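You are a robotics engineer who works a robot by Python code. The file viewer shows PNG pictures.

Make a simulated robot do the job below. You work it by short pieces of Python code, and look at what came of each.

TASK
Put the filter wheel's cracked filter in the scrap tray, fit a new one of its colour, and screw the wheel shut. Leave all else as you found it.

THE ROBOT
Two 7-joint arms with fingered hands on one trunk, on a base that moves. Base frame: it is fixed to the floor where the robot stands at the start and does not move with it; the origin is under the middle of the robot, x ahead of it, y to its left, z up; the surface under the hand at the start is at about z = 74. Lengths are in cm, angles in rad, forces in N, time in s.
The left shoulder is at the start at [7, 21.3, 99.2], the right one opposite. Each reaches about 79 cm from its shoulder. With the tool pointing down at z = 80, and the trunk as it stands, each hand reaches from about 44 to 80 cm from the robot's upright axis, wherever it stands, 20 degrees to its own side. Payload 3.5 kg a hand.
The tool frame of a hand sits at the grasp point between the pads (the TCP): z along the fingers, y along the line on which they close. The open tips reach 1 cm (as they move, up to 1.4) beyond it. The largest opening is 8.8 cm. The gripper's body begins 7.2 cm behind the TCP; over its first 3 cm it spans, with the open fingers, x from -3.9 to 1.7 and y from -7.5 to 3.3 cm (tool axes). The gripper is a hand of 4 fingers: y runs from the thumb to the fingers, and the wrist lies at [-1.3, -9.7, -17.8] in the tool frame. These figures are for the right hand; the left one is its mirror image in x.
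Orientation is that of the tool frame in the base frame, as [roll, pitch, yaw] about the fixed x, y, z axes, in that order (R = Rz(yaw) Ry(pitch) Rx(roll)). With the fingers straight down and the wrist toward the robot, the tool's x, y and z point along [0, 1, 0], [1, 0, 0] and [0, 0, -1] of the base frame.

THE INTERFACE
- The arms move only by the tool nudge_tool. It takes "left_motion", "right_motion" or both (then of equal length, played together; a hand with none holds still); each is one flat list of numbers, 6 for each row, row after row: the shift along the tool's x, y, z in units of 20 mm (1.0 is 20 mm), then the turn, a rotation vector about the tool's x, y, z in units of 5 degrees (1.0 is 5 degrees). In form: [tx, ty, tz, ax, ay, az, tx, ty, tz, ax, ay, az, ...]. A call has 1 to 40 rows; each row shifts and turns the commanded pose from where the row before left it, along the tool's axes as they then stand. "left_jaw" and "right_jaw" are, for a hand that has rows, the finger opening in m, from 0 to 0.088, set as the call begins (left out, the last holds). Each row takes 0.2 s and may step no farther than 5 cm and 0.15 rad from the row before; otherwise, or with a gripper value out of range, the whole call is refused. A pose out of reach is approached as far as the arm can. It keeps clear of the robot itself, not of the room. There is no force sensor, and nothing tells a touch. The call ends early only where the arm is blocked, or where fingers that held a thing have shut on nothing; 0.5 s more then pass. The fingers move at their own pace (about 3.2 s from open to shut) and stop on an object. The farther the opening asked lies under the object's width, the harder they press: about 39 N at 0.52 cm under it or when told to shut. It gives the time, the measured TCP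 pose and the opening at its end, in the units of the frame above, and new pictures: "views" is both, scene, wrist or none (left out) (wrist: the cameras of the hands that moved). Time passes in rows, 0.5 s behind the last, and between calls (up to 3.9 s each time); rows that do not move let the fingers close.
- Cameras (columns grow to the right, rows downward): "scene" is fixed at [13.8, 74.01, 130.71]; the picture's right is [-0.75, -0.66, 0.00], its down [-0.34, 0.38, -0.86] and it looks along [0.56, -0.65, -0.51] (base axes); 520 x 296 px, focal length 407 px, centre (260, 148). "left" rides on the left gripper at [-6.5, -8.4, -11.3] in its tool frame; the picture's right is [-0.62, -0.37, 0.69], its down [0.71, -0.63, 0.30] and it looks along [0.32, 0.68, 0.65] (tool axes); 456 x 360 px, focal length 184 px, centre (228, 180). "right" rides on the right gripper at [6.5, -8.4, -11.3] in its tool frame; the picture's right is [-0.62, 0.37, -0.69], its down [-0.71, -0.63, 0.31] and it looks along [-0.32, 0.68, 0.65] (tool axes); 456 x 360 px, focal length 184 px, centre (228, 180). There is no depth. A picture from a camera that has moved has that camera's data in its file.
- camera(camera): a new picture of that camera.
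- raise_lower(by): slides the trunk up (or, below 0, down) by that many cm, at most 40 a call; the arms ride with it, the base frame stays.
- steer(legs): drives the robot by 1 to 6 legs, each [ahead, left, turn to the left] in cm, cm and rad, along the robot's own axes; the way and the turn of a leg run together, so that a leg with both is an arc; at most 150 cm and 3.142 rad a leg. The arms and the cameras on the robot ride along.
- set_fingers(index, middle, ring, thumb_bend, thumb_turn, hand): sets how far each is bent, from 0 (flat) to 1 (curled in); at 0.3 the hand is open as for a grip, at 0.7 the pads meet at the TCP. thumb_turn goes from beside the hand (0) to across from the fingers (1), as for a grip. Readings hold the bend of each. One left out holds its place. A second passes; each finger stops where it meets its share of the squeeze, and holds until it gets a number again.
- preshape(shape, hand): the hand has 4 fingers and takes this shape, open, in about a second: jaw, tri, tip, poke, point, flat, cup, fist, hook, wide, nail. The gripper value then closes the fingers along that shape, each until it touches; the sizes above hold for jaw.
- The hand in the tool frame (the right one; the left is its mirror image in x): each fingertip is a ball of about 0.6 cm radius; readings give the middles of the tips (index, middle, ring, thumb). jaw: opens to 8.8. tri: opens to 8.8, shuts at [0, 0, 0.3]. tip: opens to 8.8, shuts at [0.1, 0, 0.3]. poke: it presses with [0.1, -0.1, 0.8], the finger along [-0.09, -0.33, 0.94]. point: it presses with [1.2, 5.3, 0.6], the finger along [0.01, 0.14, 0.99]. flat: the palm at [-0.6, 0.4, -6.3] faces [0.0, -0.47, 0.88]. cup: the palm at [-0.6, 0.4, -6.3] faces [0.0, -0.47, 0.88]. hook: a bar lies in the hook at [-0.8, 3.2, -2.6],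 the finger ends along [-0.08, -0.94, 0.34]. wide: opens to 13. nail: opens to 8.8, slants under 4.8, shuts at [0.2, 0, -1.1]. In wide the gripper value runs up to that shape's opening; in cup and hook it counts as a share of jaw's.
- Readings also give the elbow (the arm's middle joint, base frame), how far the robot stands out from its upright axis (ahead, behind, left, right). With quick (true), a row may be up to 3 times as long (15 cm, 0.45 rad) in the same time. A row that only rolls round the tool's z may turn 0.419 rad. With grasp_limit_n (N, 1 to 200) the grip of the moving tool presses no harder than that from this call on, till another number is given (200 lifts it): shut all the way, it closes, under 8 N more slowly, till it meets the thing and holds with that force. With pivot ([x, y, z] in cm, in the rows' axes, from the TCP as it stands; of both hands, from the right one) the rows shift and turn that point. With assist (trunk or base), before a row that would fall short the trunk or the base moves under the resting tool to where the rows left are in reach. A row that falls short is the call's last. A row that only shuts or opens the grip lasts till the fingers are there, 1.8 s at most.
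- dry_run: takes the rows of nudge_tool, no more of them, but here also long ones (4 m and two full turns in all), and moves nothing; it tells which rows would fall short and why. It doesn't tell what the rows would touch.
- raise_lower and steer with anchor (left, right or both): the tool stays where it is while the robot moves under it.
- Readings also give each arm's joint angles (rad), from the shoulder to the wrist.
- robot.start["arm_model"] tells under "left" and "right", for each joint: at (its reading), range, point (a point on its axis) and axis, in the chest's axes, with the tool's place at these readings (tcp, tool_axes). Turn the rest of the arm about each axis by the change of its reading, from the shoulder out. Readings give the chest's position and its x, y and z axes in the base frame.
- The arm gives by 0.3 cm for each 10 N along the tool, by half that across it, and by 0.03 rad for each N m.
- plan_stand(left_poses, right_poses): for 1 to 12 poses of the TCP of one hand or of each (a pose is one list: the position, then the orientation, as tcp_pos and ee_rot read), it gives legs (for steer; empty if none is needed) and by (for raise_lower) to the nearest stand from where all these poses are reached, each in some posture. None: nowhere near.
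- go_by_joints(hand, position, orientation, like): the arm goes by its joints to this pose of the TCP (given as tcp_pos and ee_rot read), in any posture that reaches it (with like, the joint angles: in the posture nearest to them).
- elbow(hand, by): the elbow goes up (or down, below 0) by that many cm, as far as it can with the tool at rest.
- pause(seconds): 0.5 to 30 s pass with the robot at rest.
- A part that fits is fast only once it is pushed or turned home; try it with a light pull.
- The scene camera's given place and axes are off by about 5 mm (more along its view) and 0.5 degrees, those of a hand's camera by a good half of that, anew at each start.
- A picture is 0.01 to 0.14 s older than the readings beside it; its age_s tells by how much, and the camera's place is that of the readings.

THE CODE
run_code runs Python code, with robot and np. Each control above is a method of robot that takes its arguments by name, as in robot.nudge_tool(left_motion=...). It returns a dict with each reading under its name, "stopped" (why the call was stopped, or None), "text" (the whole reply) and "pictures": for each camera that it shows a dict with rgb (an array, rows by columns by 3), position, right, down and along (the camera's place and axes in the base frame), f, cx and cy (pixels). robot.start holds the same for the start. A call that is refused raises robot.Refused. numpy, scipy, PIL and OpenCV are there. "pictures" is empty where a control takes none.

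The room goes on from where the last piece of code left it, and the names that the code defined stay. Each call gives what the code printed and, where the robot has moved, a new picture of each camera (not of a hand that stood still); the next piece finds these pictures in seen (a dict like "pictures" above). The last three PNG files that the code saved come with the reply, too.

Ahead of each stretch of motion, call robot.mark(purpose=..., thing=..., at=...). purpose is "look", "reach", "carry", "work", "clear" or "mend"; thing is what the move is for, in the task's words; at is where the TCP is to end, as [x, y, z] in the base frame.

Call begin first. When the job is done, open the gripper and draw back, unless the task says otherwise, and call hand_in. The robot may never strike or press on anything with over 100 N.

Request:
begin()

```text
The code runs in /workdir/runs/start0.
t: 0.0
left_tcp_pos: [36.07, 43.23, 96.23]
left_ee_rot: [-3.141, 0.002, 1.571]
left_finger_gap: 8.76
left_shape: jaw
left_bend: [0.3, 0.3, 0.3, 0.3, 0.97]
left_fingertips: [[-0.42, 4.91, 0.22], [0.9, 4.99, 0.29], [2.34, 4.95, 0.04], [0.01, -5.01, 0.09]]
left_joint angles: [2.964, 0.0, -1.148, 2.11, -0.834, -0.442, -0.545]
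left_elbow: [13.36, 23.82, 127.75]
right_tcp_pos: [51.07, 8.44, 95.18]
right_ee_rot: [-3.14, 0.002, 1.571]
right_finger_gap: 8.75
right_shape: jaw
right_bend: [0.3, 0.3, 0.3, 0.3, 0.97]
right_fingertips: [[0.43, 4.88, 0.16], [-0.91, 4.99, 0.28], [-2.33, 5.02, 0.0], [0.05, -4.97, 0.18]]
right_joint angles: [2.555, -0.229, 0.983, 1.428, 0.948, -0.414, 0.12]
right_elbow: [23.69, -12.26, 121.65]
trunk travel left (down, up): [-55.5, 28.5]
robot x, y, heading: [-0.2, -0.25, 0.0]
stands out: [57.5, 26.5, 49.3, 27.5]
chest position: [0.13, 0.1, 99.17]
chest axes: [[1.0, 0.0, -0.0023], [0.0, 1.0, -0.0016], [0.0023, 0.0016, 1.0]]
at 0 s; pictures: scene, right, left
```

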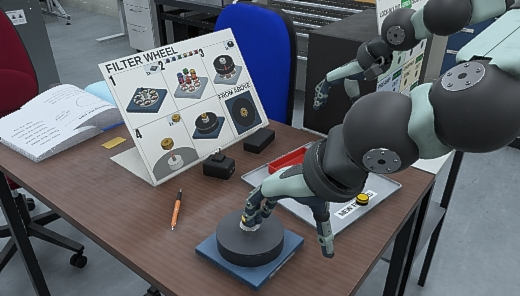

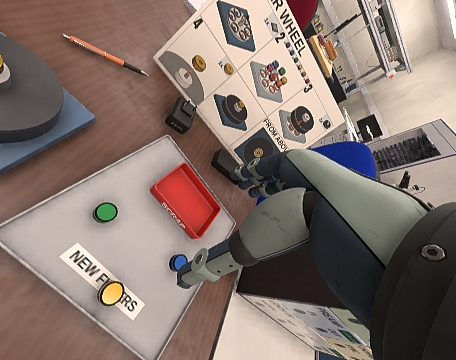

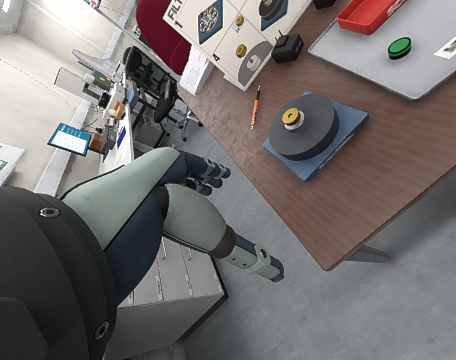

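```python
from PIL import Image
import cv2, json
print(robot.start.keys())
print(robot.start['text'])
for k,p in robot.start['pictures'].items():
    print(k,{a:(b if a!='rgb' else b.shape) for a,b in p.items()})
def up(p,name,box=None,s=3):
    im=p['rgb'] if isinstance(p,dict) else p
    if box: im=im[box[1]:box[3],box[0]:box[2]]
    im=cv2.resize(np.ascontiguousarray(im),None,fx=s,fy=s,interpolation=cv2.INTER_CUBIC)
    Image.fromarray(im).save(name)
P0=robot.start['pictures']
up(P0['scene'],'a.png',s=3);up(P0['right'],'b.png',s=3);up(P0['left'],'c.png',s=3)
print(robot.start['arm_model'])
```

```text
dict_keys(['stopped', 'text', 't', 'left_tcp_pos', 'left_ee_rot', 'left_finger_gap', 'left_shape', 'left_bend', 'left_fingertips', 'left_joint angles', 'left_elbow', 'right_tcp_pos', 'right_ee_rot', 'right_finger_gap', 'right_shape', 'right_bend', 'right_fingertips', 'right_joint angles', 'right_elbow', 'trunk travel left (down, up)', 'robot x, y, heading', 'stands out', 'chest position', 'chest axes', 'pictures', 'arm_model'])
t: 0.0
left_tcp_pos: [36.07, 43.23, 96.23]
left_ee_rot: [-3.141, 0.002, 1.571]
left_finger_gap: 8.76
left_shape: jaw
left_bend: [0.3, 0.3, 0.3, 0.3, 0.97]
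left_fingertips: [[-0.42, 4.91, 0.22], [0.9, 4.99, 0.29], [2.34, 4.95, 0.04], [0.01, -5.01, 0.09]]
left_joint angles: [2.964, 0.0, -1.148, 2.11, -0.834, -0.442, -0.545]
left_elbow: [13.36, 23.82, 127.75]
right_tcp_pos: [51.07, 8.44, 95.18]
right_ee_rot: [-3.14, 0.002, 1.571]
right_finger_gap: 8.75
right_shape: jaw
right_bend: [0.3, 0.3, 0.3, 0.3, 0.97]
right_fingertips: [[0.43, 4.88, 0.16], [-0.91, 4.99, 0.28], [-2.33, 5.02, 0.0], [0.05, -4.97, 0.18]]
right_joint angles: [2.555, -0.229, 0.983, 1.428, 0.948, -0.414, 0.12]
right_elbow: [23.69, -12.26, 121.65]
trunk travel left (down, up): [-55.5, 28.5]
robot x, y, heading: [-0.2, -0.25, 0.0]
stands out: [57.5, 26.5, 49.3, 27.5]
chest position: [0.13, 0.1, 99.17]
chest axes: [[1.0, 0.0, -0.0023], [0.0, 1.0, -0.0016], [0.0023, 0.0016, 1.0]]
scene {'position': array([ 13.8 ,  74.01, 130.71]), 'right': array([-0.7541, -0.6567,  0.    ]), 'down': array([-0.335 ,  0.3847, -0.8601]), 'along': array([ 0.5649, -0.6487, -0.5101]), 'f': 406.6, 'cx': 260.0, 'cy': 148.0, 'age_s': 0.069, 'rgb': (296, 520, 3)}
right {'position': array([ 42.7 ,  14.92, 106.52]), 'right': array([ 0.37  , -0.618 ,  0.6936]), 'down': array([-0.6289, -0.7162, -0.3026]), 'along': array([ 0.6838, -0.3241, -0.6537]), 'f': 183.6, 'cx': 228.0, 'cy': 180.0, 'age_s': 0.026, 'rgb': (360, 456, 3)}
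left {'position': array([ 27.6 ,  36.7 , 107.51]), 'right': array([-0.368 , -0.6207, -0.6923]), 'down': array([-0.6307,  0.7138, -0.3047]), 'along': array([ 0.6832,  0.3245, -0.6541]), 'f': 183.6, 'cx': 228.0, 'cy': 180.0, 'age_s': 0.051, 'rgb': (360, 456, 3)}
{'left': {'at': [2.96374, -0.00017, -1.14755, 2.10993, -0.83409, -0.44174, -0.54454], 'range': [[-1.15192, 2.96706], [-0.40143, 2.56563], [-2.56563, 2.56563], [0.03491, 2.51327], [-1.46608, 1.46608], [-2.00713, 2.00713], [-3.00197, 3.00197]], 'point': [[6.77, 14.38, 0.05], [6.77, 21.13, 0.06], [8.32, 21.12, 8.78], [13.1, 23.72, 28.92], [19.83, 42.43, 18.72], [25.89, 44.04, 15.12], [29.22, 44.05, 10.74]], 'axis': [[0.0, -1.0, -0.0016], [-0.9846, -0.0003, 0.1747], [-0.1747, 0.0018, -0.9846], [-0.8977, 0.4104, 0.16], [0.3575, 0.4666, 0.809], [0.4126, -0.856, 0.3114], [-0.6046, -0.0016, 0.7965]], 'slides': [False, False, False, False, False, False, False], 'tcp': [35.64, 42.81, -2.63], 'tool_axes': [[0.0001, 1.0, 0.0021], [1.0, -0.0001, 0.0035], [0.0035, 0.0021, -1.0]]}, 'right': {'at': [2.55464, -0.22934, 0.98297, 1.4275, 0.94771, -0.41382, 0.1199], 'range': [[-1.15192, 2.96706], [-0.40143, 2.56563], [-2.56563, 2.56563], [0.03491, 2.51327], [-1.46608, 1.46608], [-2.00713, 2.00713], [-3.00197, 3.00197]], 'point': [[6.77, -14.7, 0.01], [6.77, -21.44, 0.0], [11.53, -19.44, 7.19], [23.67, -12.43, 22.63], [34.61, 6.39, 17.58], [40.91, 6.75, 14.05], [44.24, 6.75, 9.67]], 'axis': [[0.0, -1.0, -0.0016], [0.8339, 0.0009, -0.5519], [0.5375, 0.226, 0.8124], [-0.7635, 0.5394, 0.355], [-0.4808, -0.1079, -0.8701], [0.0954, -0.9929, 0.0704], [0.6047, 0.0017, -0.7965]], 'slides': [False, False, False, False, False, False, False], 'tcp': [50.66, 8.04, -3.69], 'tool_axes': [[-0.0001, 1.0, 0.002], [1.0, 0.0001, 0.0036], [0.0036, 0.002,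 -1.0]]}}
at 0 s; pictures: a.png, b.png, c.png
```

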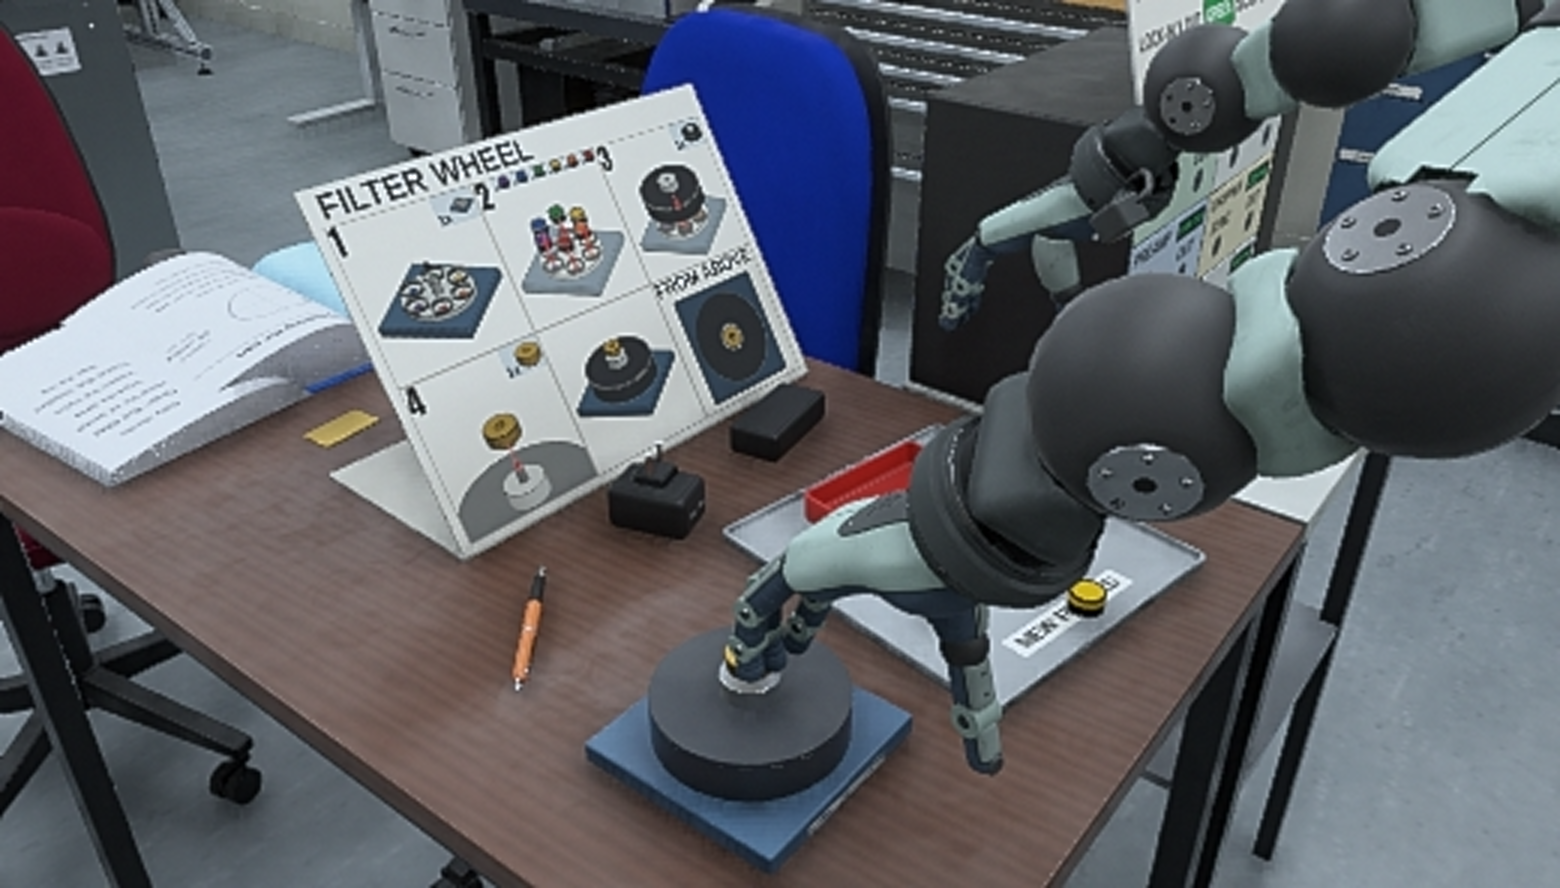

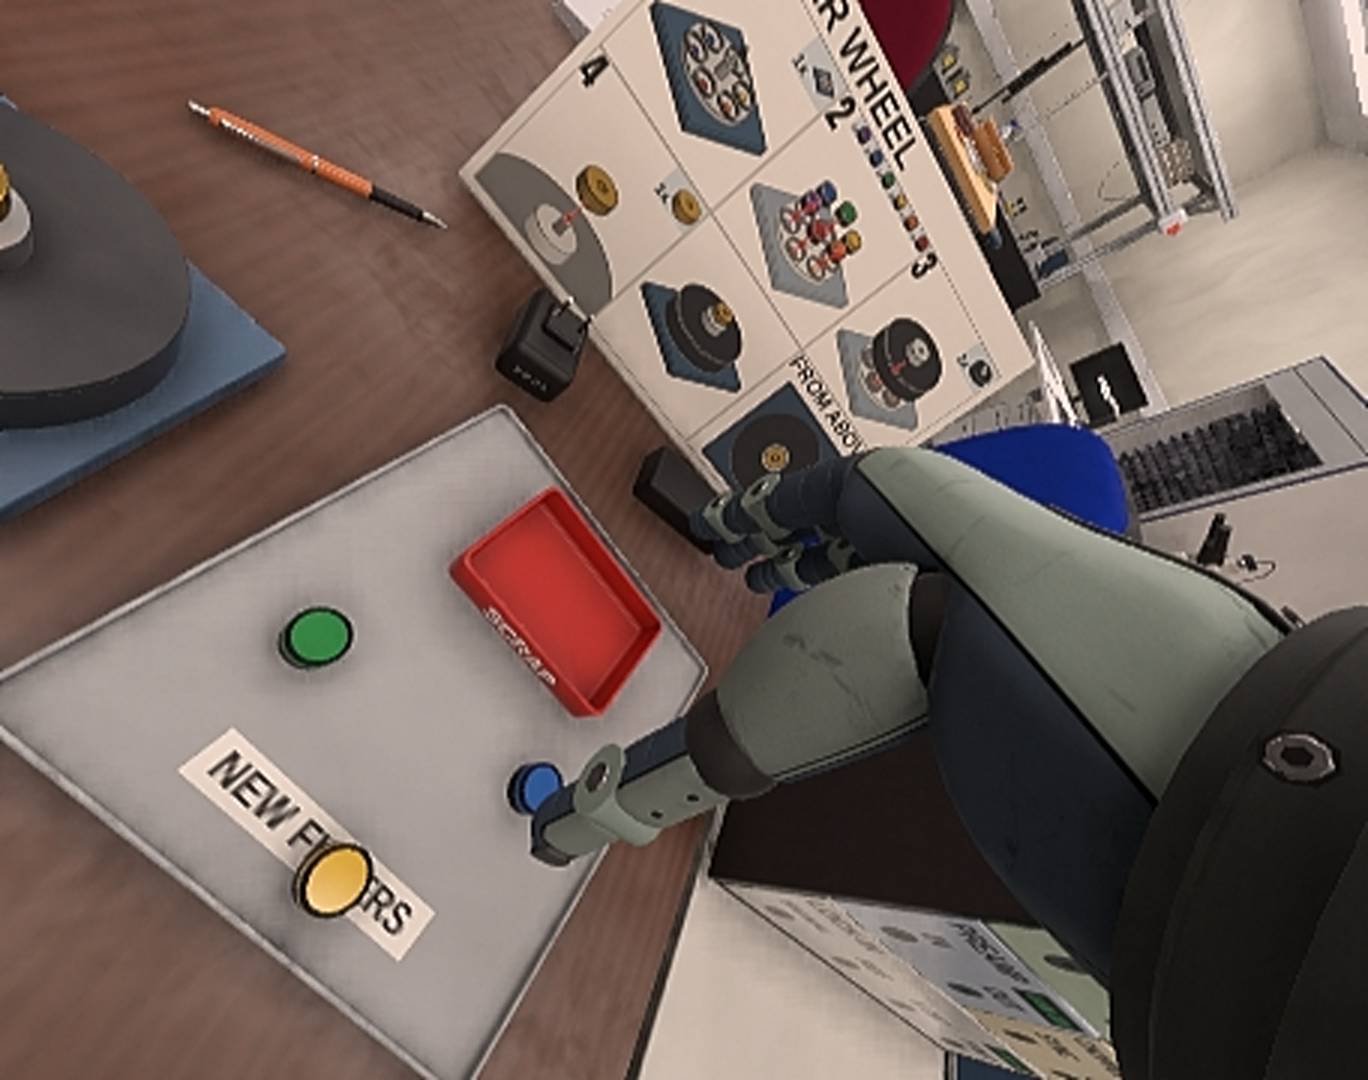

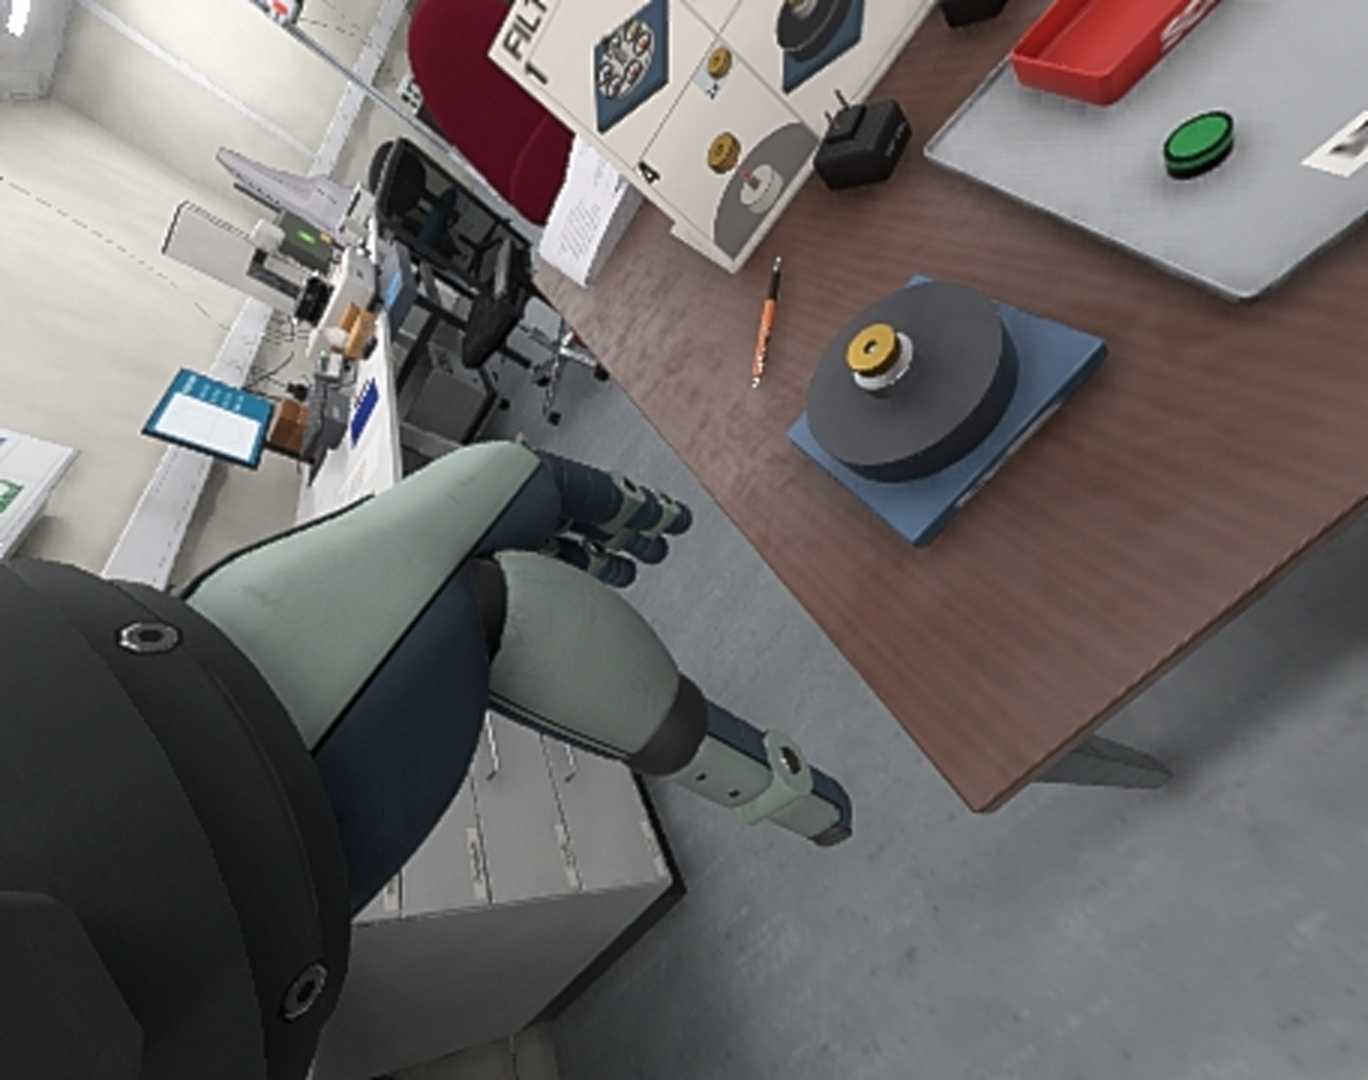

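```python
up(P0['scene'],'a.png',box=(95,25,275,190),s=8)
up(P0['right'],'b.png',box=(145,0,350,170),s=7)
up(P0['left'],'c.png',box=(250,80,380,190),s=10)
def ray(p,u,v):
    d=np.array(p['along'])+np.array(p['right'])*(u-p['cx'])/p['f']+np.array(p['down'])*(v-p['cy'])/p['f']
    return np.array(p['position'],float),d/np.linalg.norm(d)
def onz(p,u,v,z):
    o,d=ray(p,u,v);return o+d*(z-o[2])/d[2]
def tri(*obs):
    A=np.zeros((3,3));b=np.zeros(3);rs=[]
    for p,u,v in obs:
        o,d=ray(p,u,v);M=np.eye(3)-np.outer(d,d);A+=M;b+=M@o;rs.append((o,M))
    x=np.linalg.solve(A,b)
    return x.round(2),[round(float(np.linalg.norm(M@(x-o))),2) for o,M in rs]
def proj(p,X):
    d=np.asarray(X,float)-np.array(p['position'])
    z=d@np.array(p['along'])
    return np.stack([p['cx']+p['f']*(d@np.array(p['right']))/z,p['cy']+p['f']*(d@np.array(p['down']))/z],-1)
S,L,Rr=P0['scene'],P0['left'],P0['right']
print('pen tip',tri((S,542/3,568/3),(L,778/3,258/3),(Rr,446/3,227/3)))
print('pen end',tri((S,518/3,691/3),(L,755/3,387/3),(Rr,190/3,104/3)))
print('plate far-right',tri((L,917/3,276/3),(Rr,286/3,349/3)))
print('plate near-right',tri((L,1107/3,343/3),(S,912/3,714/3)))
print('plate near-left',tri((L,917/3,541/3),(S,772/3,855/3)))
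print('plate far-left',tri((L,788/3,434/3),(S,586/3,745/3)))
print('green',tri((L,1199/3,138/3),(Rr,319/3,635/3)))
print('yellow',tri((S,1087/3,592/3),(Rr,336/3,880/3)))
print('nut',tri((L,871/3,348/3),(S,745/3,650/3)))
```

```text
pen tip (array([77.62, 28.9 , 74.95]), [0.36, 0.1, 0.46])
pen end (array([67.97, 38.94, 74.93]), [0.34, 0.17, 0.49])
plate far-right (array([61.03, 25.62, 75.64]), [0.32, 0.32])
plate near-right (array([45.42, 25.06, 76.72]), [0.07, 0.07])
plate near-left (array([45.08, 38.8 , 76.01]), [0.02, 0.02])
plate far-left (array([59.71, 39.77, 75.71]), [0.05, 0.05])
green (array([51.32, 13.84, 75.68]), [0.14, 0.14])
yellow (array([43.9 ,  5.77, 75.91]), [0.32, 0.32])
nut (array([52.87, 32.31, 82.23]), [0.11, 0.11])
at 0 s; pictures: a.png, b.png, c.png
```

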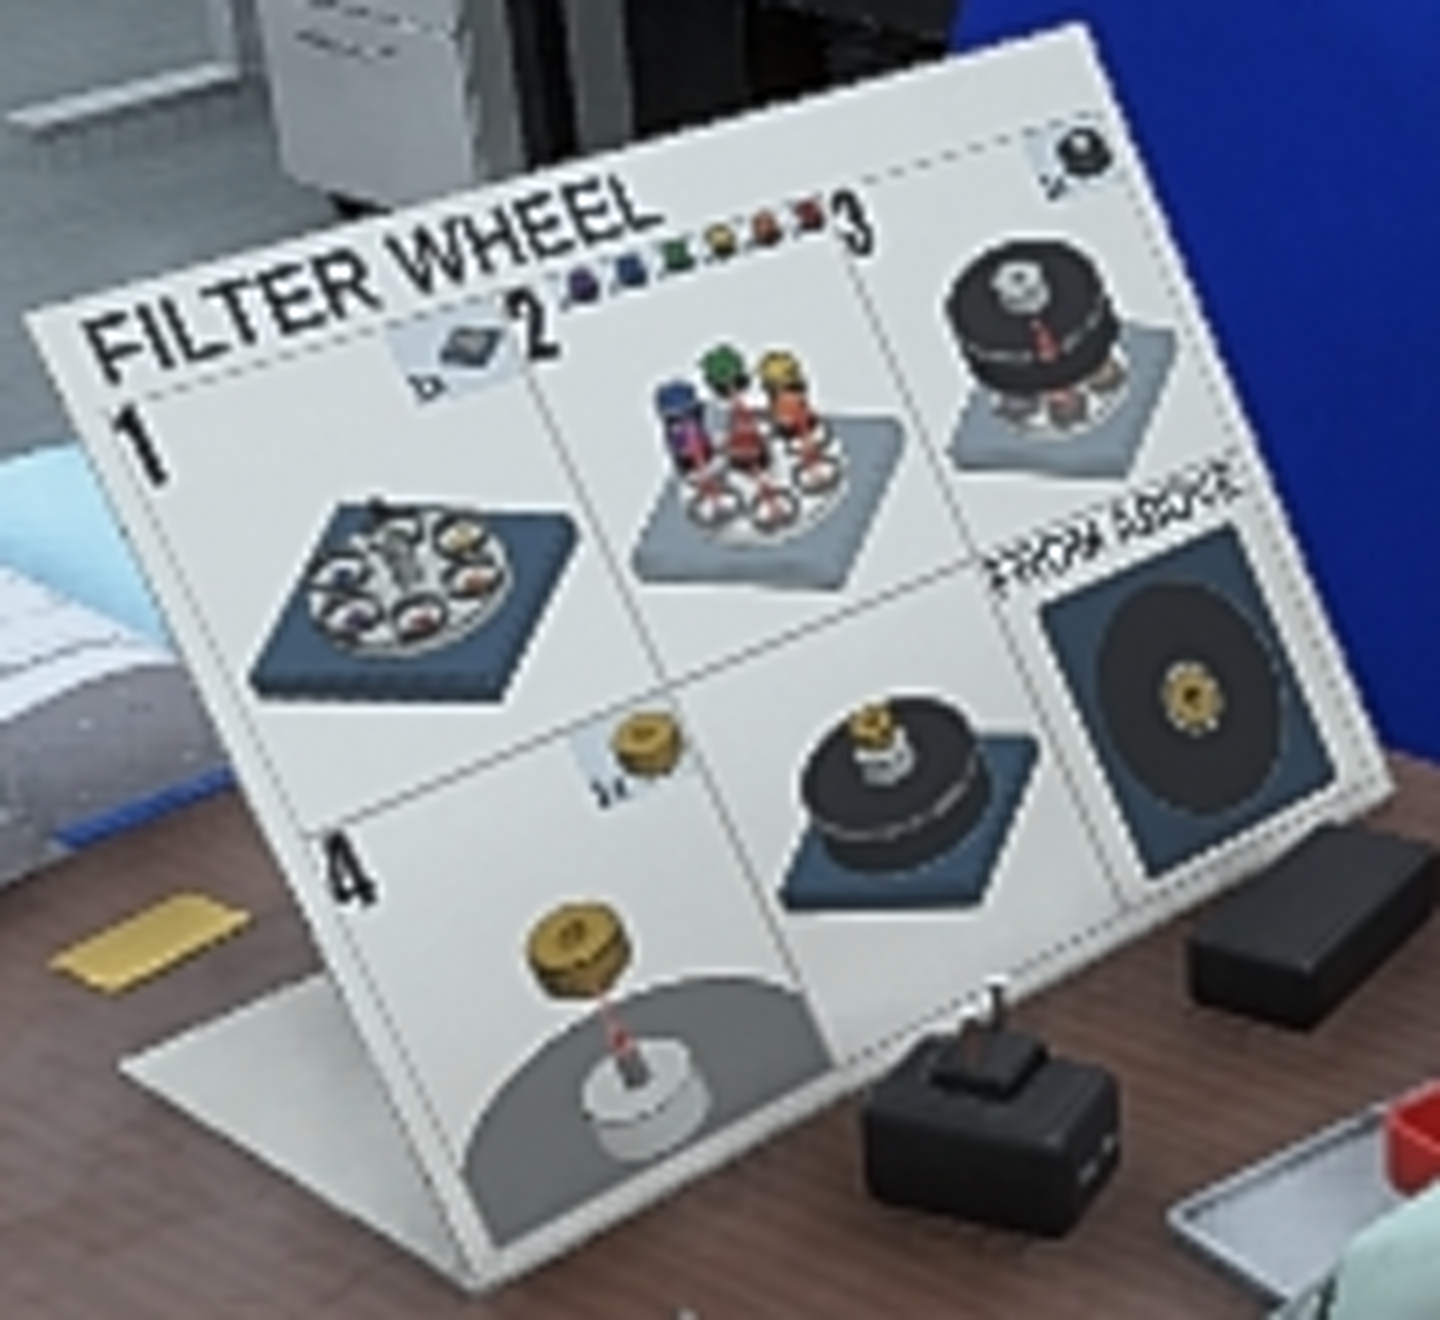

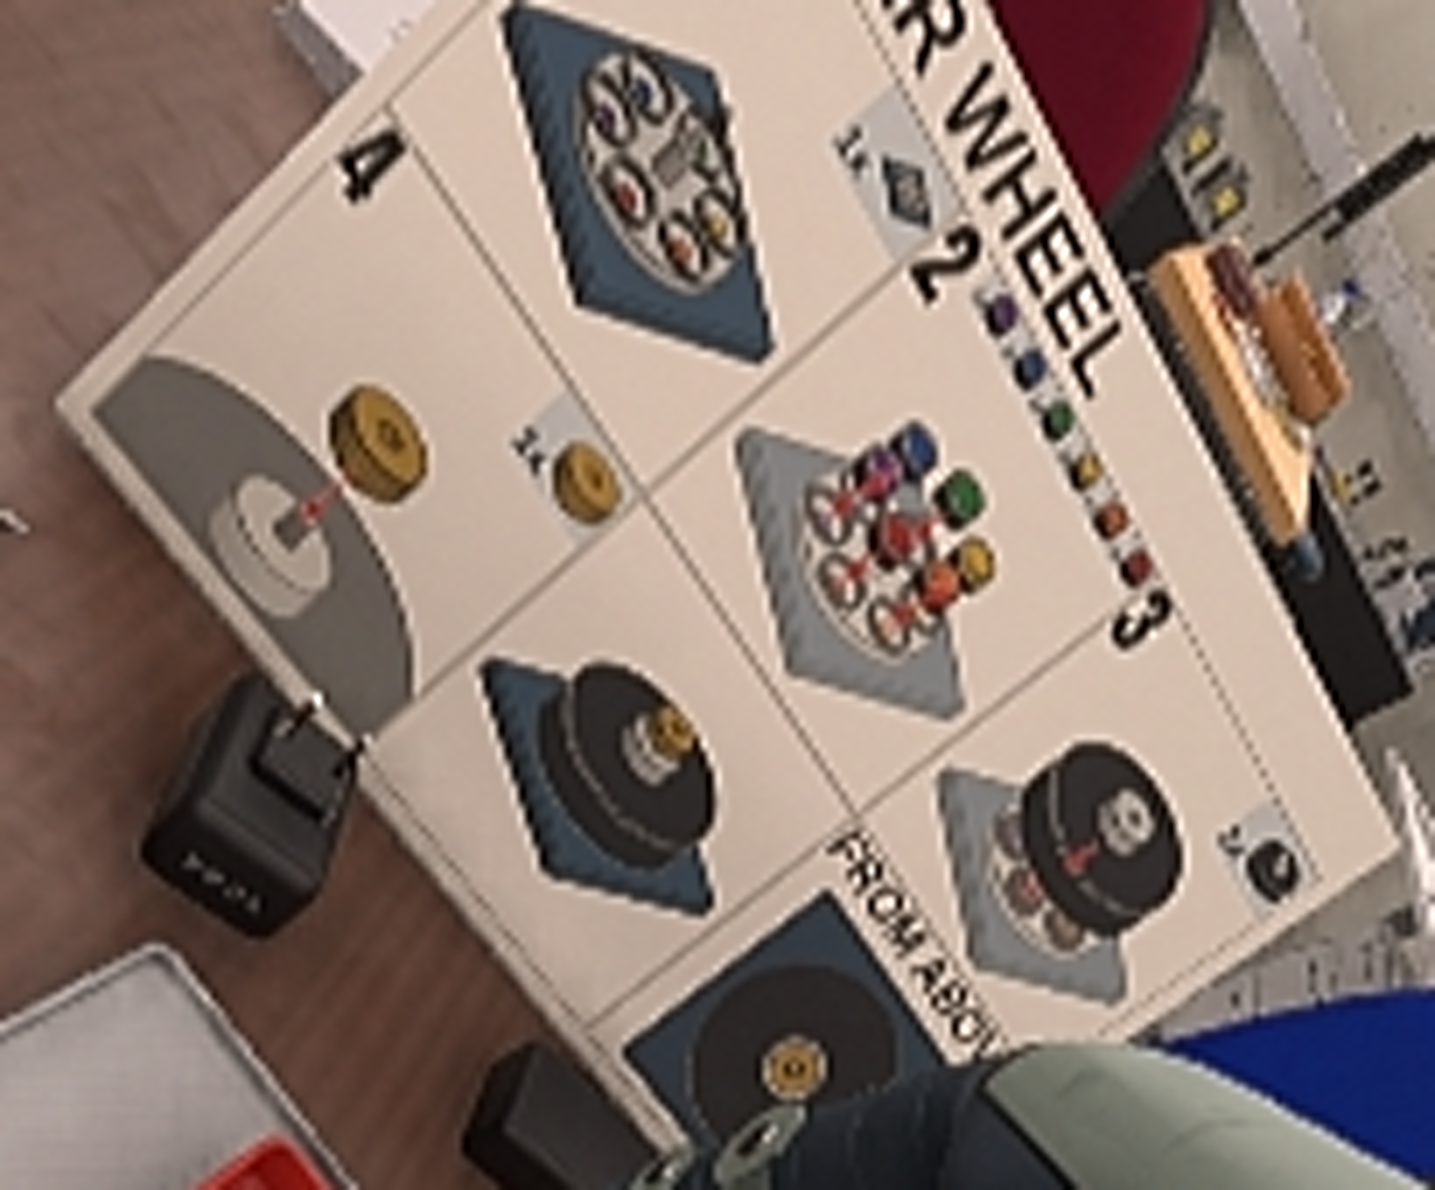

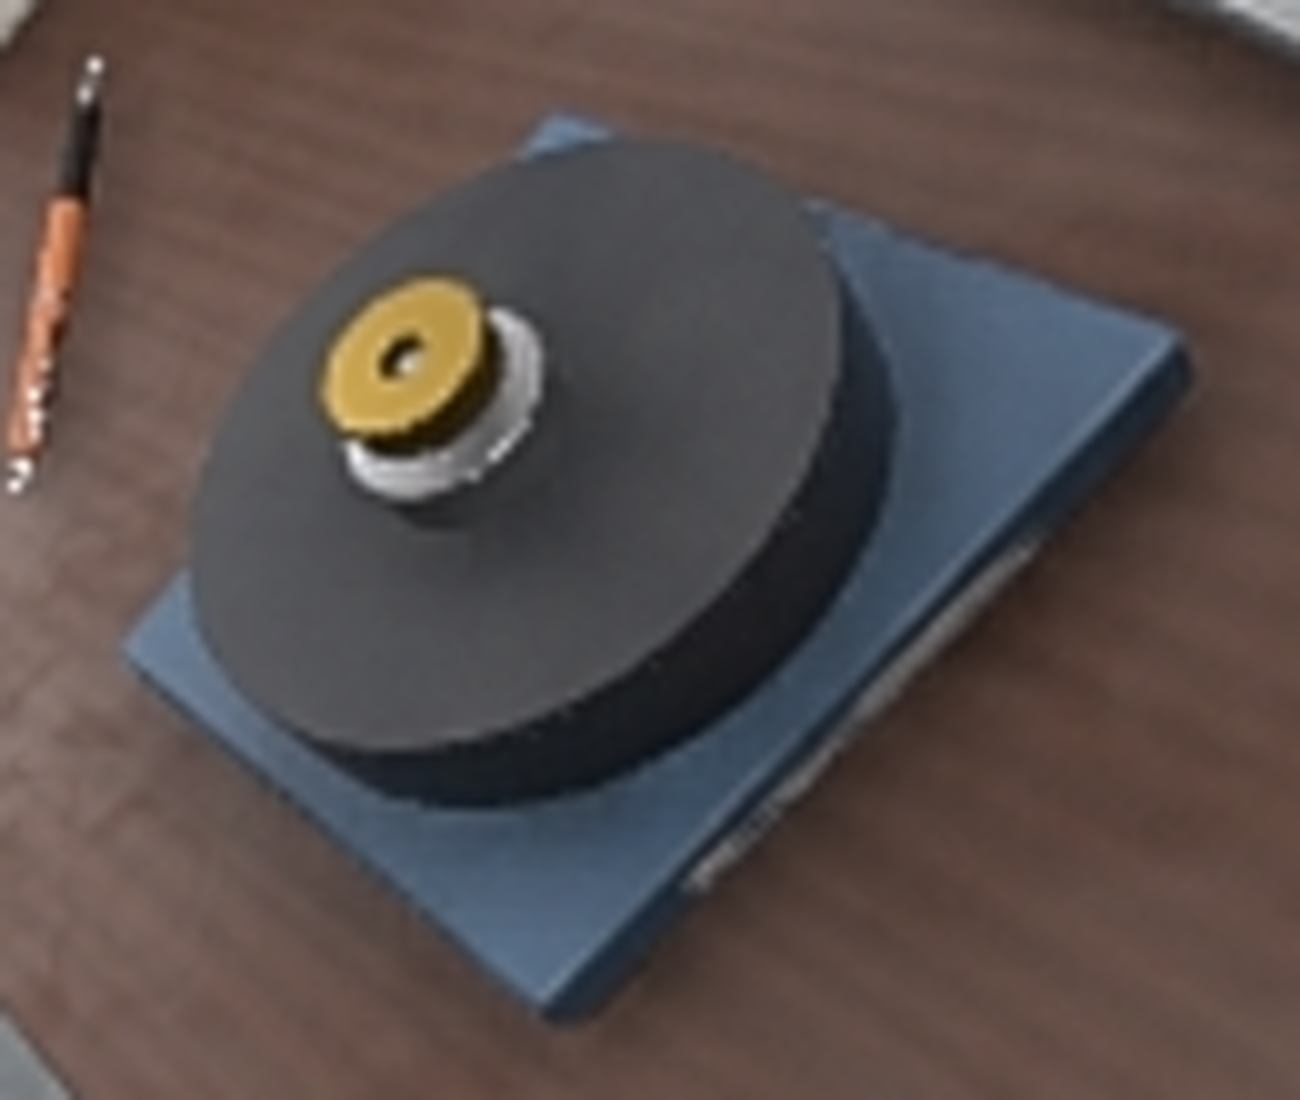

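```python
from scipy.spatial.transform import Rotation as Rot
from scipy.optimize import least_squares
AM=robot.start['arm_model']
def fk(hand,q,full=False):
    m=AM[hand];R=np.eye(3);t=np.zeros(3);pts=[]
    for i in range(7):
        a=np.array(m['axis'][i]);a=a/np.linalg.norm(a);p=np.array(m['point'][i])
        pts.append(R@p+t)
        Ri=Rot.from_rotvec(a*(q[i]-m['at'][i])).as_matrix()
        t=t+R@(p-Ri@p);R=R@Ri
    P=R@np.array(m['tcp'])+t;T=R@np.array(m['tool_axes']).T
    return (P,T,pts) if full else (P,T)
def Rdown(yawdeg):
    # yaw 0: fingers down, wrist toward robot; + is CCW from above
    return Rot.from_euler('z',yawdeg,degrees=True).as_matrix()@np.array([[0,1,0],[1,0,0],[0,0,-1.]])
def ik(hand,P,T,q0,chest=np.array([0.13,0.1,99.17]),marg=0.03):
    m=AM[hand];lo,hi=np.array(m['range']).T
    def f(q):
        p,t=fk(hand,q)
        return np.r_[(p+chest-P),20*Rot.from_matrix(t@T.T).as_rotvec(),0.02*(q-q0)]
    r=least_squares(f,np.clip(q0,lo+marg+1e-3,hi-marg-1e-3),bounds=(lo+marg,hi-marg))
    return r.x,np.linalg.norm(r.fun[:6])
for hand in ['left','right']:
  for cz in [99.17,109,119]:
    ok=[]
    for sgn in (1,-1):
        q=np.array(AM[hand]['at'])
        for y in range(0,200,10):
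            q,e=ik(hand,np.array([52.9,32.3,81.5]),Rdown(sgn*y),q,chest=np.array([.13,.1,cz]))
            if e<0.05: ok.append(sgn*y)
    print(hand,cz,sorted(set(ok)))
```

```text
left 99.17 [-190, -180, -170, -160, -150, -140, -130, -120, -110, -100, -90, -80, -70, -60, -50, -40, -30, -20, -10, 0, 10, 20, 30, 40, 50, 60, 70, 80, 90, 100, 110, 120, 130, 140, 150, 160, 170, 180, 190]
left 109 [-190, -180, -170, -160, -150, -140, -130, -120, -110, -100, -90, -80, -70, -60, -50, -40, -30, -20, -10, 0, 10, 20, 30, 40, 50, 60, 70, 80, 90, 100, 110, 120, 130, 140, 150, 160, 170, 180, 190]
left 119 [-120, -110, -100, -90, -80, -70, -60, -50, -40, -30, -20, -10, 0, 10, 20, 30, 40, 50, 60, 70, 80, 90, 100, 110, 120, 130, 140, 150, 160]
right 99.17 []
right 109 []
right 119 []
at 0 s; pictures: none, as the robot has not moved
```

```python
np.set_printoptions(precision=2,suppress=True,linewidth=160)
for sgn in (1,-1):
    q=np.array(AM['left']['at'])
    for y in range(0,220,15):
        q,e=ik('left',np.array([52.9,32.3,81.5]),Rdown(sgn*y),q)
        p,t,pts=fk('left',q,True)
        print(sgn*y,q,round(e,2),pts[3]+[0,0,99.2])
def Rof(r,hand='left'): return Rot.from_euler('xyz',r[hand+'_ee_rot']).as_matrix()
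def rows_from(P,R,poses):
    rows=[]
    for p,r in poses:
        rows+=list(R.T@(np.asarray(p)-P)/2.0)+list(Rot.from_matrix(R.T@r).as_rotvec(degrees=True)/5.0)
        P,R=np.asarray(p,float),r
    return [float(x) for x in rows]
def interp(P,R,P1,R1,step=2.5,ang=0.14,n=None,ease=False):
    P=np.asarray(P,float);P1=np.asarray(P1,float)
    rv=Rot.from_matrix(R.T@R1).as_rotvec()
    if n is None: n=max(1,int(np.ceil(max(np.linalg.norm(P1-P)/step,np.linalg.norm(rv)/ang)-1e-6)))
    out=[]
    for i in range(1,n+1):
        s=i/n
        if ease: s=0.5*s+0.5*(3*s*s-2*s**3)
        out.append((P+(P1-P)*s,R@Rot.from_rotvec(rv*s).as_matrix()))
    return out
Pl=np.array(robot.start['left_tcp_pos']);Rl=Rof(robot.start)
N=np.array([52.9,32.3,81.5])
for sgn in (1,-1):
    poses=[(N+[0,0,8],Rdown(0)),(N,Rdown(0))]+[(N,Rdown(sgn*y)) for y in range(10,210,10)]
    print(robot.dry_run(left_motion=rows_from(Pl,Rl,poses))['text'])
```

```text
0 [ 2.41 -0.08 -0.62  1.9  -0.63  0.07 -0.11] 0.0 [ 28.2   20.38 119.75]
15 [ 2.42 -0.19 -0.58  1.95 -0.45  0.09  0.2 ] 0.0 [ 27.87  17.06 119.71]
30 [ 2.42 -0.29 -0.53  1.95 -0.29  0.03  0.53] 0.0 [ 27.63  14.08 119.12]
45 [ 2.4  -0.36 -0.49  1.92 -0.15 -0.11  0.83] 0.0 [ 27.59  11.94 118.28]
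60 [ 2.39 -0.37 -0.42  1.84  0.01 -0.3   1.06] 0.0 [ 27.8   11.49 117.81]
75 [ 2.35 -0.37 -0.38  1.74  0.11 -0.51  1.27] 0.0 [ 28.51  11.4  116.93]
90 [ 2.29 -0.35 -0.36  1.62  0.2  -0.73  1.44] 0.0 [ 29.57  11.94 115.85]
105 [ 2.23 -0.31 -0.35  1.48  0.28 -0.96  1.59] 0.0 [ 30.86  13.02 114.54]
120 [ 2.16 -0.26 -0.35  1.32  0.35 -1.18  1.73] 0.0 [ 32.22  14.44 112.95]
135 [ 2.08 -0.2  -0.35  1.16  0.42 -1.39  1.86] 0.0 [ 33.5   16.1  111.08]
150 [ 2.   -0.14 -0.36  0.99  0.48 -1.58  2.  ] 0.0 [ 34.58  17.98 109.06]
165 [ 1.93 -0.07 -0.35  0.82  0.53 -1.76  2.16] 0.0 [ 35.37  20.06 107.04]
180 [ 1.86  0.01 -0.32  0.67  0.58 -1.91  2.32] 0.0 [ 35.82  22.19 105.15]
195 [ 1.84  0.09 -0.22  0.59  0.58 -1.98  2.57] 0.0 [ 35.79  24.43 104.44]
210 [ 1.84  0.17 -0.09  0.56  0.64 -1.98  2.79] 0.0 [ 35.52  26.32 104.4 ]
0 [ 2.41 -0.08 -0.62  1.9  -0.63  0.07 -0.11] 0.0 [ 28.2   20.38 119.75]
-15 [ 2.38  0.02 -0.66  1.82 -0.79 -0.02 -0.38] 0.0 [ 28.63  23.53 119.16]
-30 [ 2.34  0.12 -0.67  1.69 -0.94 -0.15 -0.59] 0.0 [ 29.18  26.29 117.99]
-45 [ 2.28  0.2  -0.66  1.53 -1.08 -0.31 -0.73] 0.0 [ 29.83  28.72 116.3 ]
-60 [ 2.21  0.29 -0.62  1.33 -1.21 -0.48 -0.81] 0.0 [ 30.48  31.04 114.07]
-75 [ 2.12  0.39 -0.5   1.09 -1.33 -0.7  -0.84] 0.0 [ 30.96  33.58 111.07]
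-90 [ 2.01  0.54 -0.13  0.87 -1.3  -1.11 -0.92] 0.0 [ 30.66  36.72 107.38]
-105 [ 1.91  0.62  0.24  0.78 -1.07 -1.5  -1.2 ] 0.0 [ 30.77  37.62 104.91]
-120 [ 1.83  0.59  0.43  0.67 -0.9  -1.76 -1.48] 0.0 [ 31.79  36.56 103.22]
-135 [ 1.77  0.52  0.5   0.56 -0.8  -1.95 -1.74] 0.0 [ 33.    34.71 101.93]
-150 [ 1.81  0.44  0.34  0.56 -0.64 -1.98 -2.14] 0.0 [ 33.79  32.74 103.1 ]
-165 [ 1.85  0.35  0.17  0.59 -0.58 -1.98 -2.46] 0.0 [ 34.39  30.73 104.22]
-180 [ 1.86  0.28  0.05  0.61 -0.69 -1.98 -2.63] 0.0 [ 34.77  29.18 104.8 ]
-195 [ 1.87  0.23 -0.04  0.62 -0.9  -1.98 -2.67] 0.0 [ 35.02  28.07 105.04]
-210 [ 1.87  0.19 -0.12  0.63 -1.17 -1.97 -2.66] 0.0 [ 35.22  27.09 105.16]
left hand would fall short: row 8, 13, 14, 15, 16, 17, 18, 19, 20, 21, 22 (row 8: the arm would meet the other arm; short by 0.0 cm and 0.07 rad; another posture of the arm reaches the last pose; with assist the robot looks for a place from which the rows are in reach)
left fingertips at the last pose, as now bent (base frame): [[48.0, 30.9, 81.3], [48.4, 29.6, 81.2], [48.9, 28.2, 81.5], [57.5, 33.8, 81.4]]
left hand would fall short: row 13 (row 13: the arm would meet the robot's body; short by 0.0 cm and 0.087 rad; another posture of the arm reaches the last pose; with assist the robot looks for a place from which the rows are in reach)
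left fingertips at the last pose, as now bent (base frame): [[48.4, 34.3, 81.3], [47.8, 33.0, 81.2], [47.3, 31.7, 81.5], [57.5, 30.4, 81.4]]
at 0 s; pictures: scene
```

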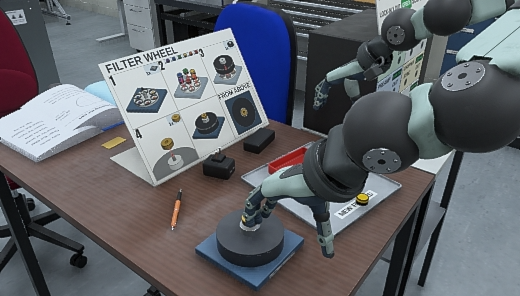

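```python
def top(p,z,x0,x1,y0,y1,s=12,grid=5):
    xs=np.arange(x1,x0,-1/s);ys=np.arange(y1,y0,-1/s)
    X,Y=np.meshgrid(xs,ys,indexing='ij')
    W=np.stack([X,Y,np.full_like(X,z)],-1)
    uv=proj(p,W).astype(np.float32)
    im=cv2.remap(p['rgb'],uv[...,0]-0.5,uv[...,1]-0.5,cv2.INTER_CUBIC)
    im[((W-np.array(p['position']))@np.array(p['along']))<=0]=0
    im=np.ascontiguousarray(im)
    if grid:
        ov=im.copy()
        for x in np.arange(np.ceil(x0/grid)*grid,x1,grid):
            r=int(round((x1-x)*s));cv2.line(ov,(0,r),(im.shape[1],r),(0,255,255),1);cv2.putText(im,'%g'%x,(0,r-2),0,0.4,(255,255,0),1);cv2.putText(ov,'%g'%x,(0,r-2),0,0.4,(255,255,0),1)
        for y in np.arange(np.ceil(y0/grid)*grid,y1,grid):
            c=int(round((y1-y)*s));cv2.line(ov,(c,0),(c,im.shape[0]),(0,255,255),1);cv2.putText(im,'%g'%y,(c+2,12),0,0.4,(255,255,0),1);cv2.putText(ov,'%g'%y,(c+2,12),0,0.4,(255,255,0),1)
        im=cv2.addWeighted(im,0.75,ov,0.25,0)
    return im
Image.fromarray(np.hstack([top(L,74.3,20,90,-15,50),top(Rr,74.3,20,90,-15,50)])).save('a.png')
Image.fromarray(top(S,74.3,20,90,-15,50)).save('b.png')
print('blue',onz(Rr,540/3,786/3,75.7))
```

```text
blue [52.43 -0.4  75.7 ]
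at 0 s; pictures: a.png, b.png
```

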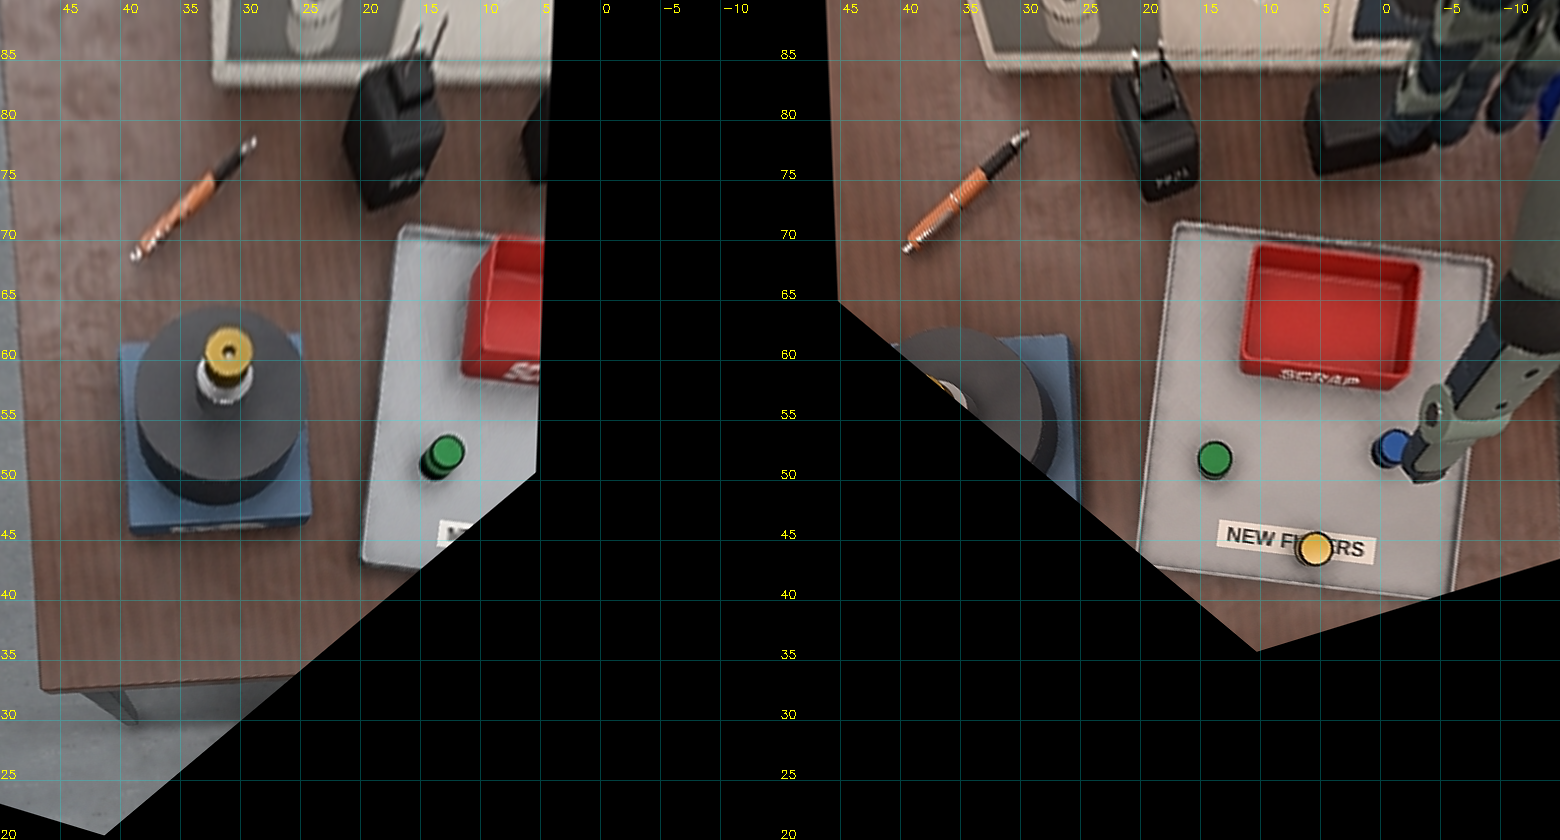

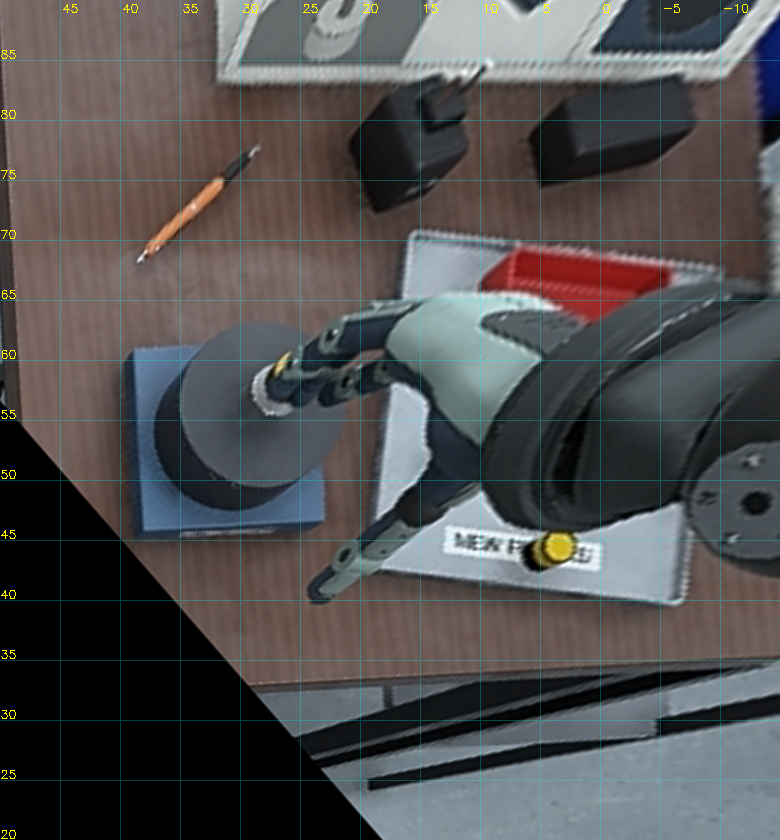

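```python
print(onz(Rr,712/3,873/3,74),onz(Rr,640/3,1060/3,74),onz(S,910/3,385/3,74),onz(S,1305/3,520/3,74))
for z in (95,100,105,110): print(z,onz(S,922/3,97/3,z),onz(S,1135/3,120/3,z))
Pr=np.array(robot.start['right_tcp_pos']);Rr_=Rof(robot.start,'right')
for park,yaw in (([40,-12,97],35),([38,-15,98],40),([36,-18,98],30)):
    lp=[(N+[0,0,8],Rdown(-80)),(N,Rdown(-80))]+[(N,Rdown(y)) for y in range(-70,170,10)]
    rp=[(np.array(park,float),Rdown(yaw))]*len(lp)
    print(robot.dry_run(left_motion=rows_from(Pl,Rl,lp),right_motion=rows_from(Pr,Rr_,rp))['text'])
```

```text
[ 55.78 -17.08  74.  ] [ 44.68 -16.16  74.  ] [ 74.41 -15.24  74.  ] [ 35.88 -17.28  74.  ]
95 [ 90.81 -38.27  95.  ] [ 68.88 -45.43  95.  ]
100 [ 80.03 -22.55 100.  ] [ 61.17 -28.71 100.  ]
105 [ 69.25  -6.83 105.  ] [ 53.46 -11.98 105.  ]
110 [ 58.46   8.89 110.  ] [ 45.74   4.74 110.  ]
every row is in reach
left fingertips at the last pose, as now bent (base frame): [[48.4, 34.3, 81.3], [47.8, 33.0, 81.2], [47.3, 31.7, 81.5], [57.5, 30.4, 81.4]]
right fingertips at the last pose, as now bent (base frame): [[43.6, -9.0, 96.8], [44.5, -10.1, 96.7], [45.3, -11.2, 97.0], [35.8, -15.1, 96.9]]
every row is in reach
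left fingertips at the last pose, as now bent (base frame): [[48.4, 34.3, 81.3], [47.8, 33.0, 81.2], [47.3, 31.7, 81.5], [57.5, 30.4, 81.4]]
right fingertips at the last pose, as now bent (base frame): [[41.4, -11.7, 97.8], [42.3, -12.7, 97.7], [43.2, -13.8, 98.0], [34.1, -18.4, 97.9]]
every row is in reach
left fingertips at the last pose, as now bent (base frame): [[48.4, 34.3, 81.3], [47.8, 33.0, 81.2], [47.3, 31.7, 81.5], [57.5, 30.4, 81.4]]
right fingertips at the last pose, as now bent (base frame): [[39.9, -15.3, 97.8], [40.7, -16.5, 97.7], [41.4, -17.7, 98.0], [31.6, -20.7, 97.9]]
at 0 s; pictures: scene
```

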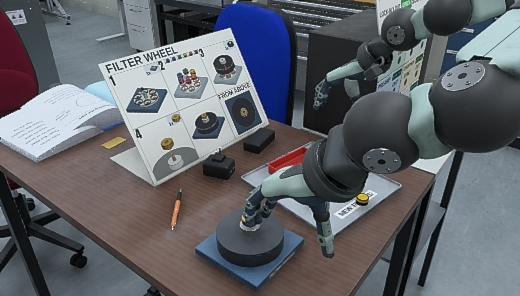

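```python
for park,yaw in (([38,-15,98],40),([36,-18,98],30)):
  for yw in (-20,-40,-60):
    lp=[(N+[0,0,8],Rdown(yw))]+[(np.array(p),Rdown(yw)) for p in ([68,26.5,79],[40,30,75],[64,4,77],[52.4,-0.4,75],[44,5.8,75],[51.3,13.8,75])]
    rp=[(np.array(park,float),Rdown(yaw))]*len(lp)
    print(park,yw,robot.dry_run(left_motion=rows_from(Pl,Rl,lp),right_motion=rows_from(Pr,Rr_,rp))['text'].split('left fingertips')[0])
```

```text
[38, -15, 98] -20 every row is in reach

[38, -15, 98] -40 every row is in reach

[38, -15, 98] -60 every row is in reach

[36, -18, 98] -20 every row is in reach

[36, -18, 98] -40 every row is in reach

[36, -18, 98] -60 every row is in reach
at 0 s; pictures: scene
```

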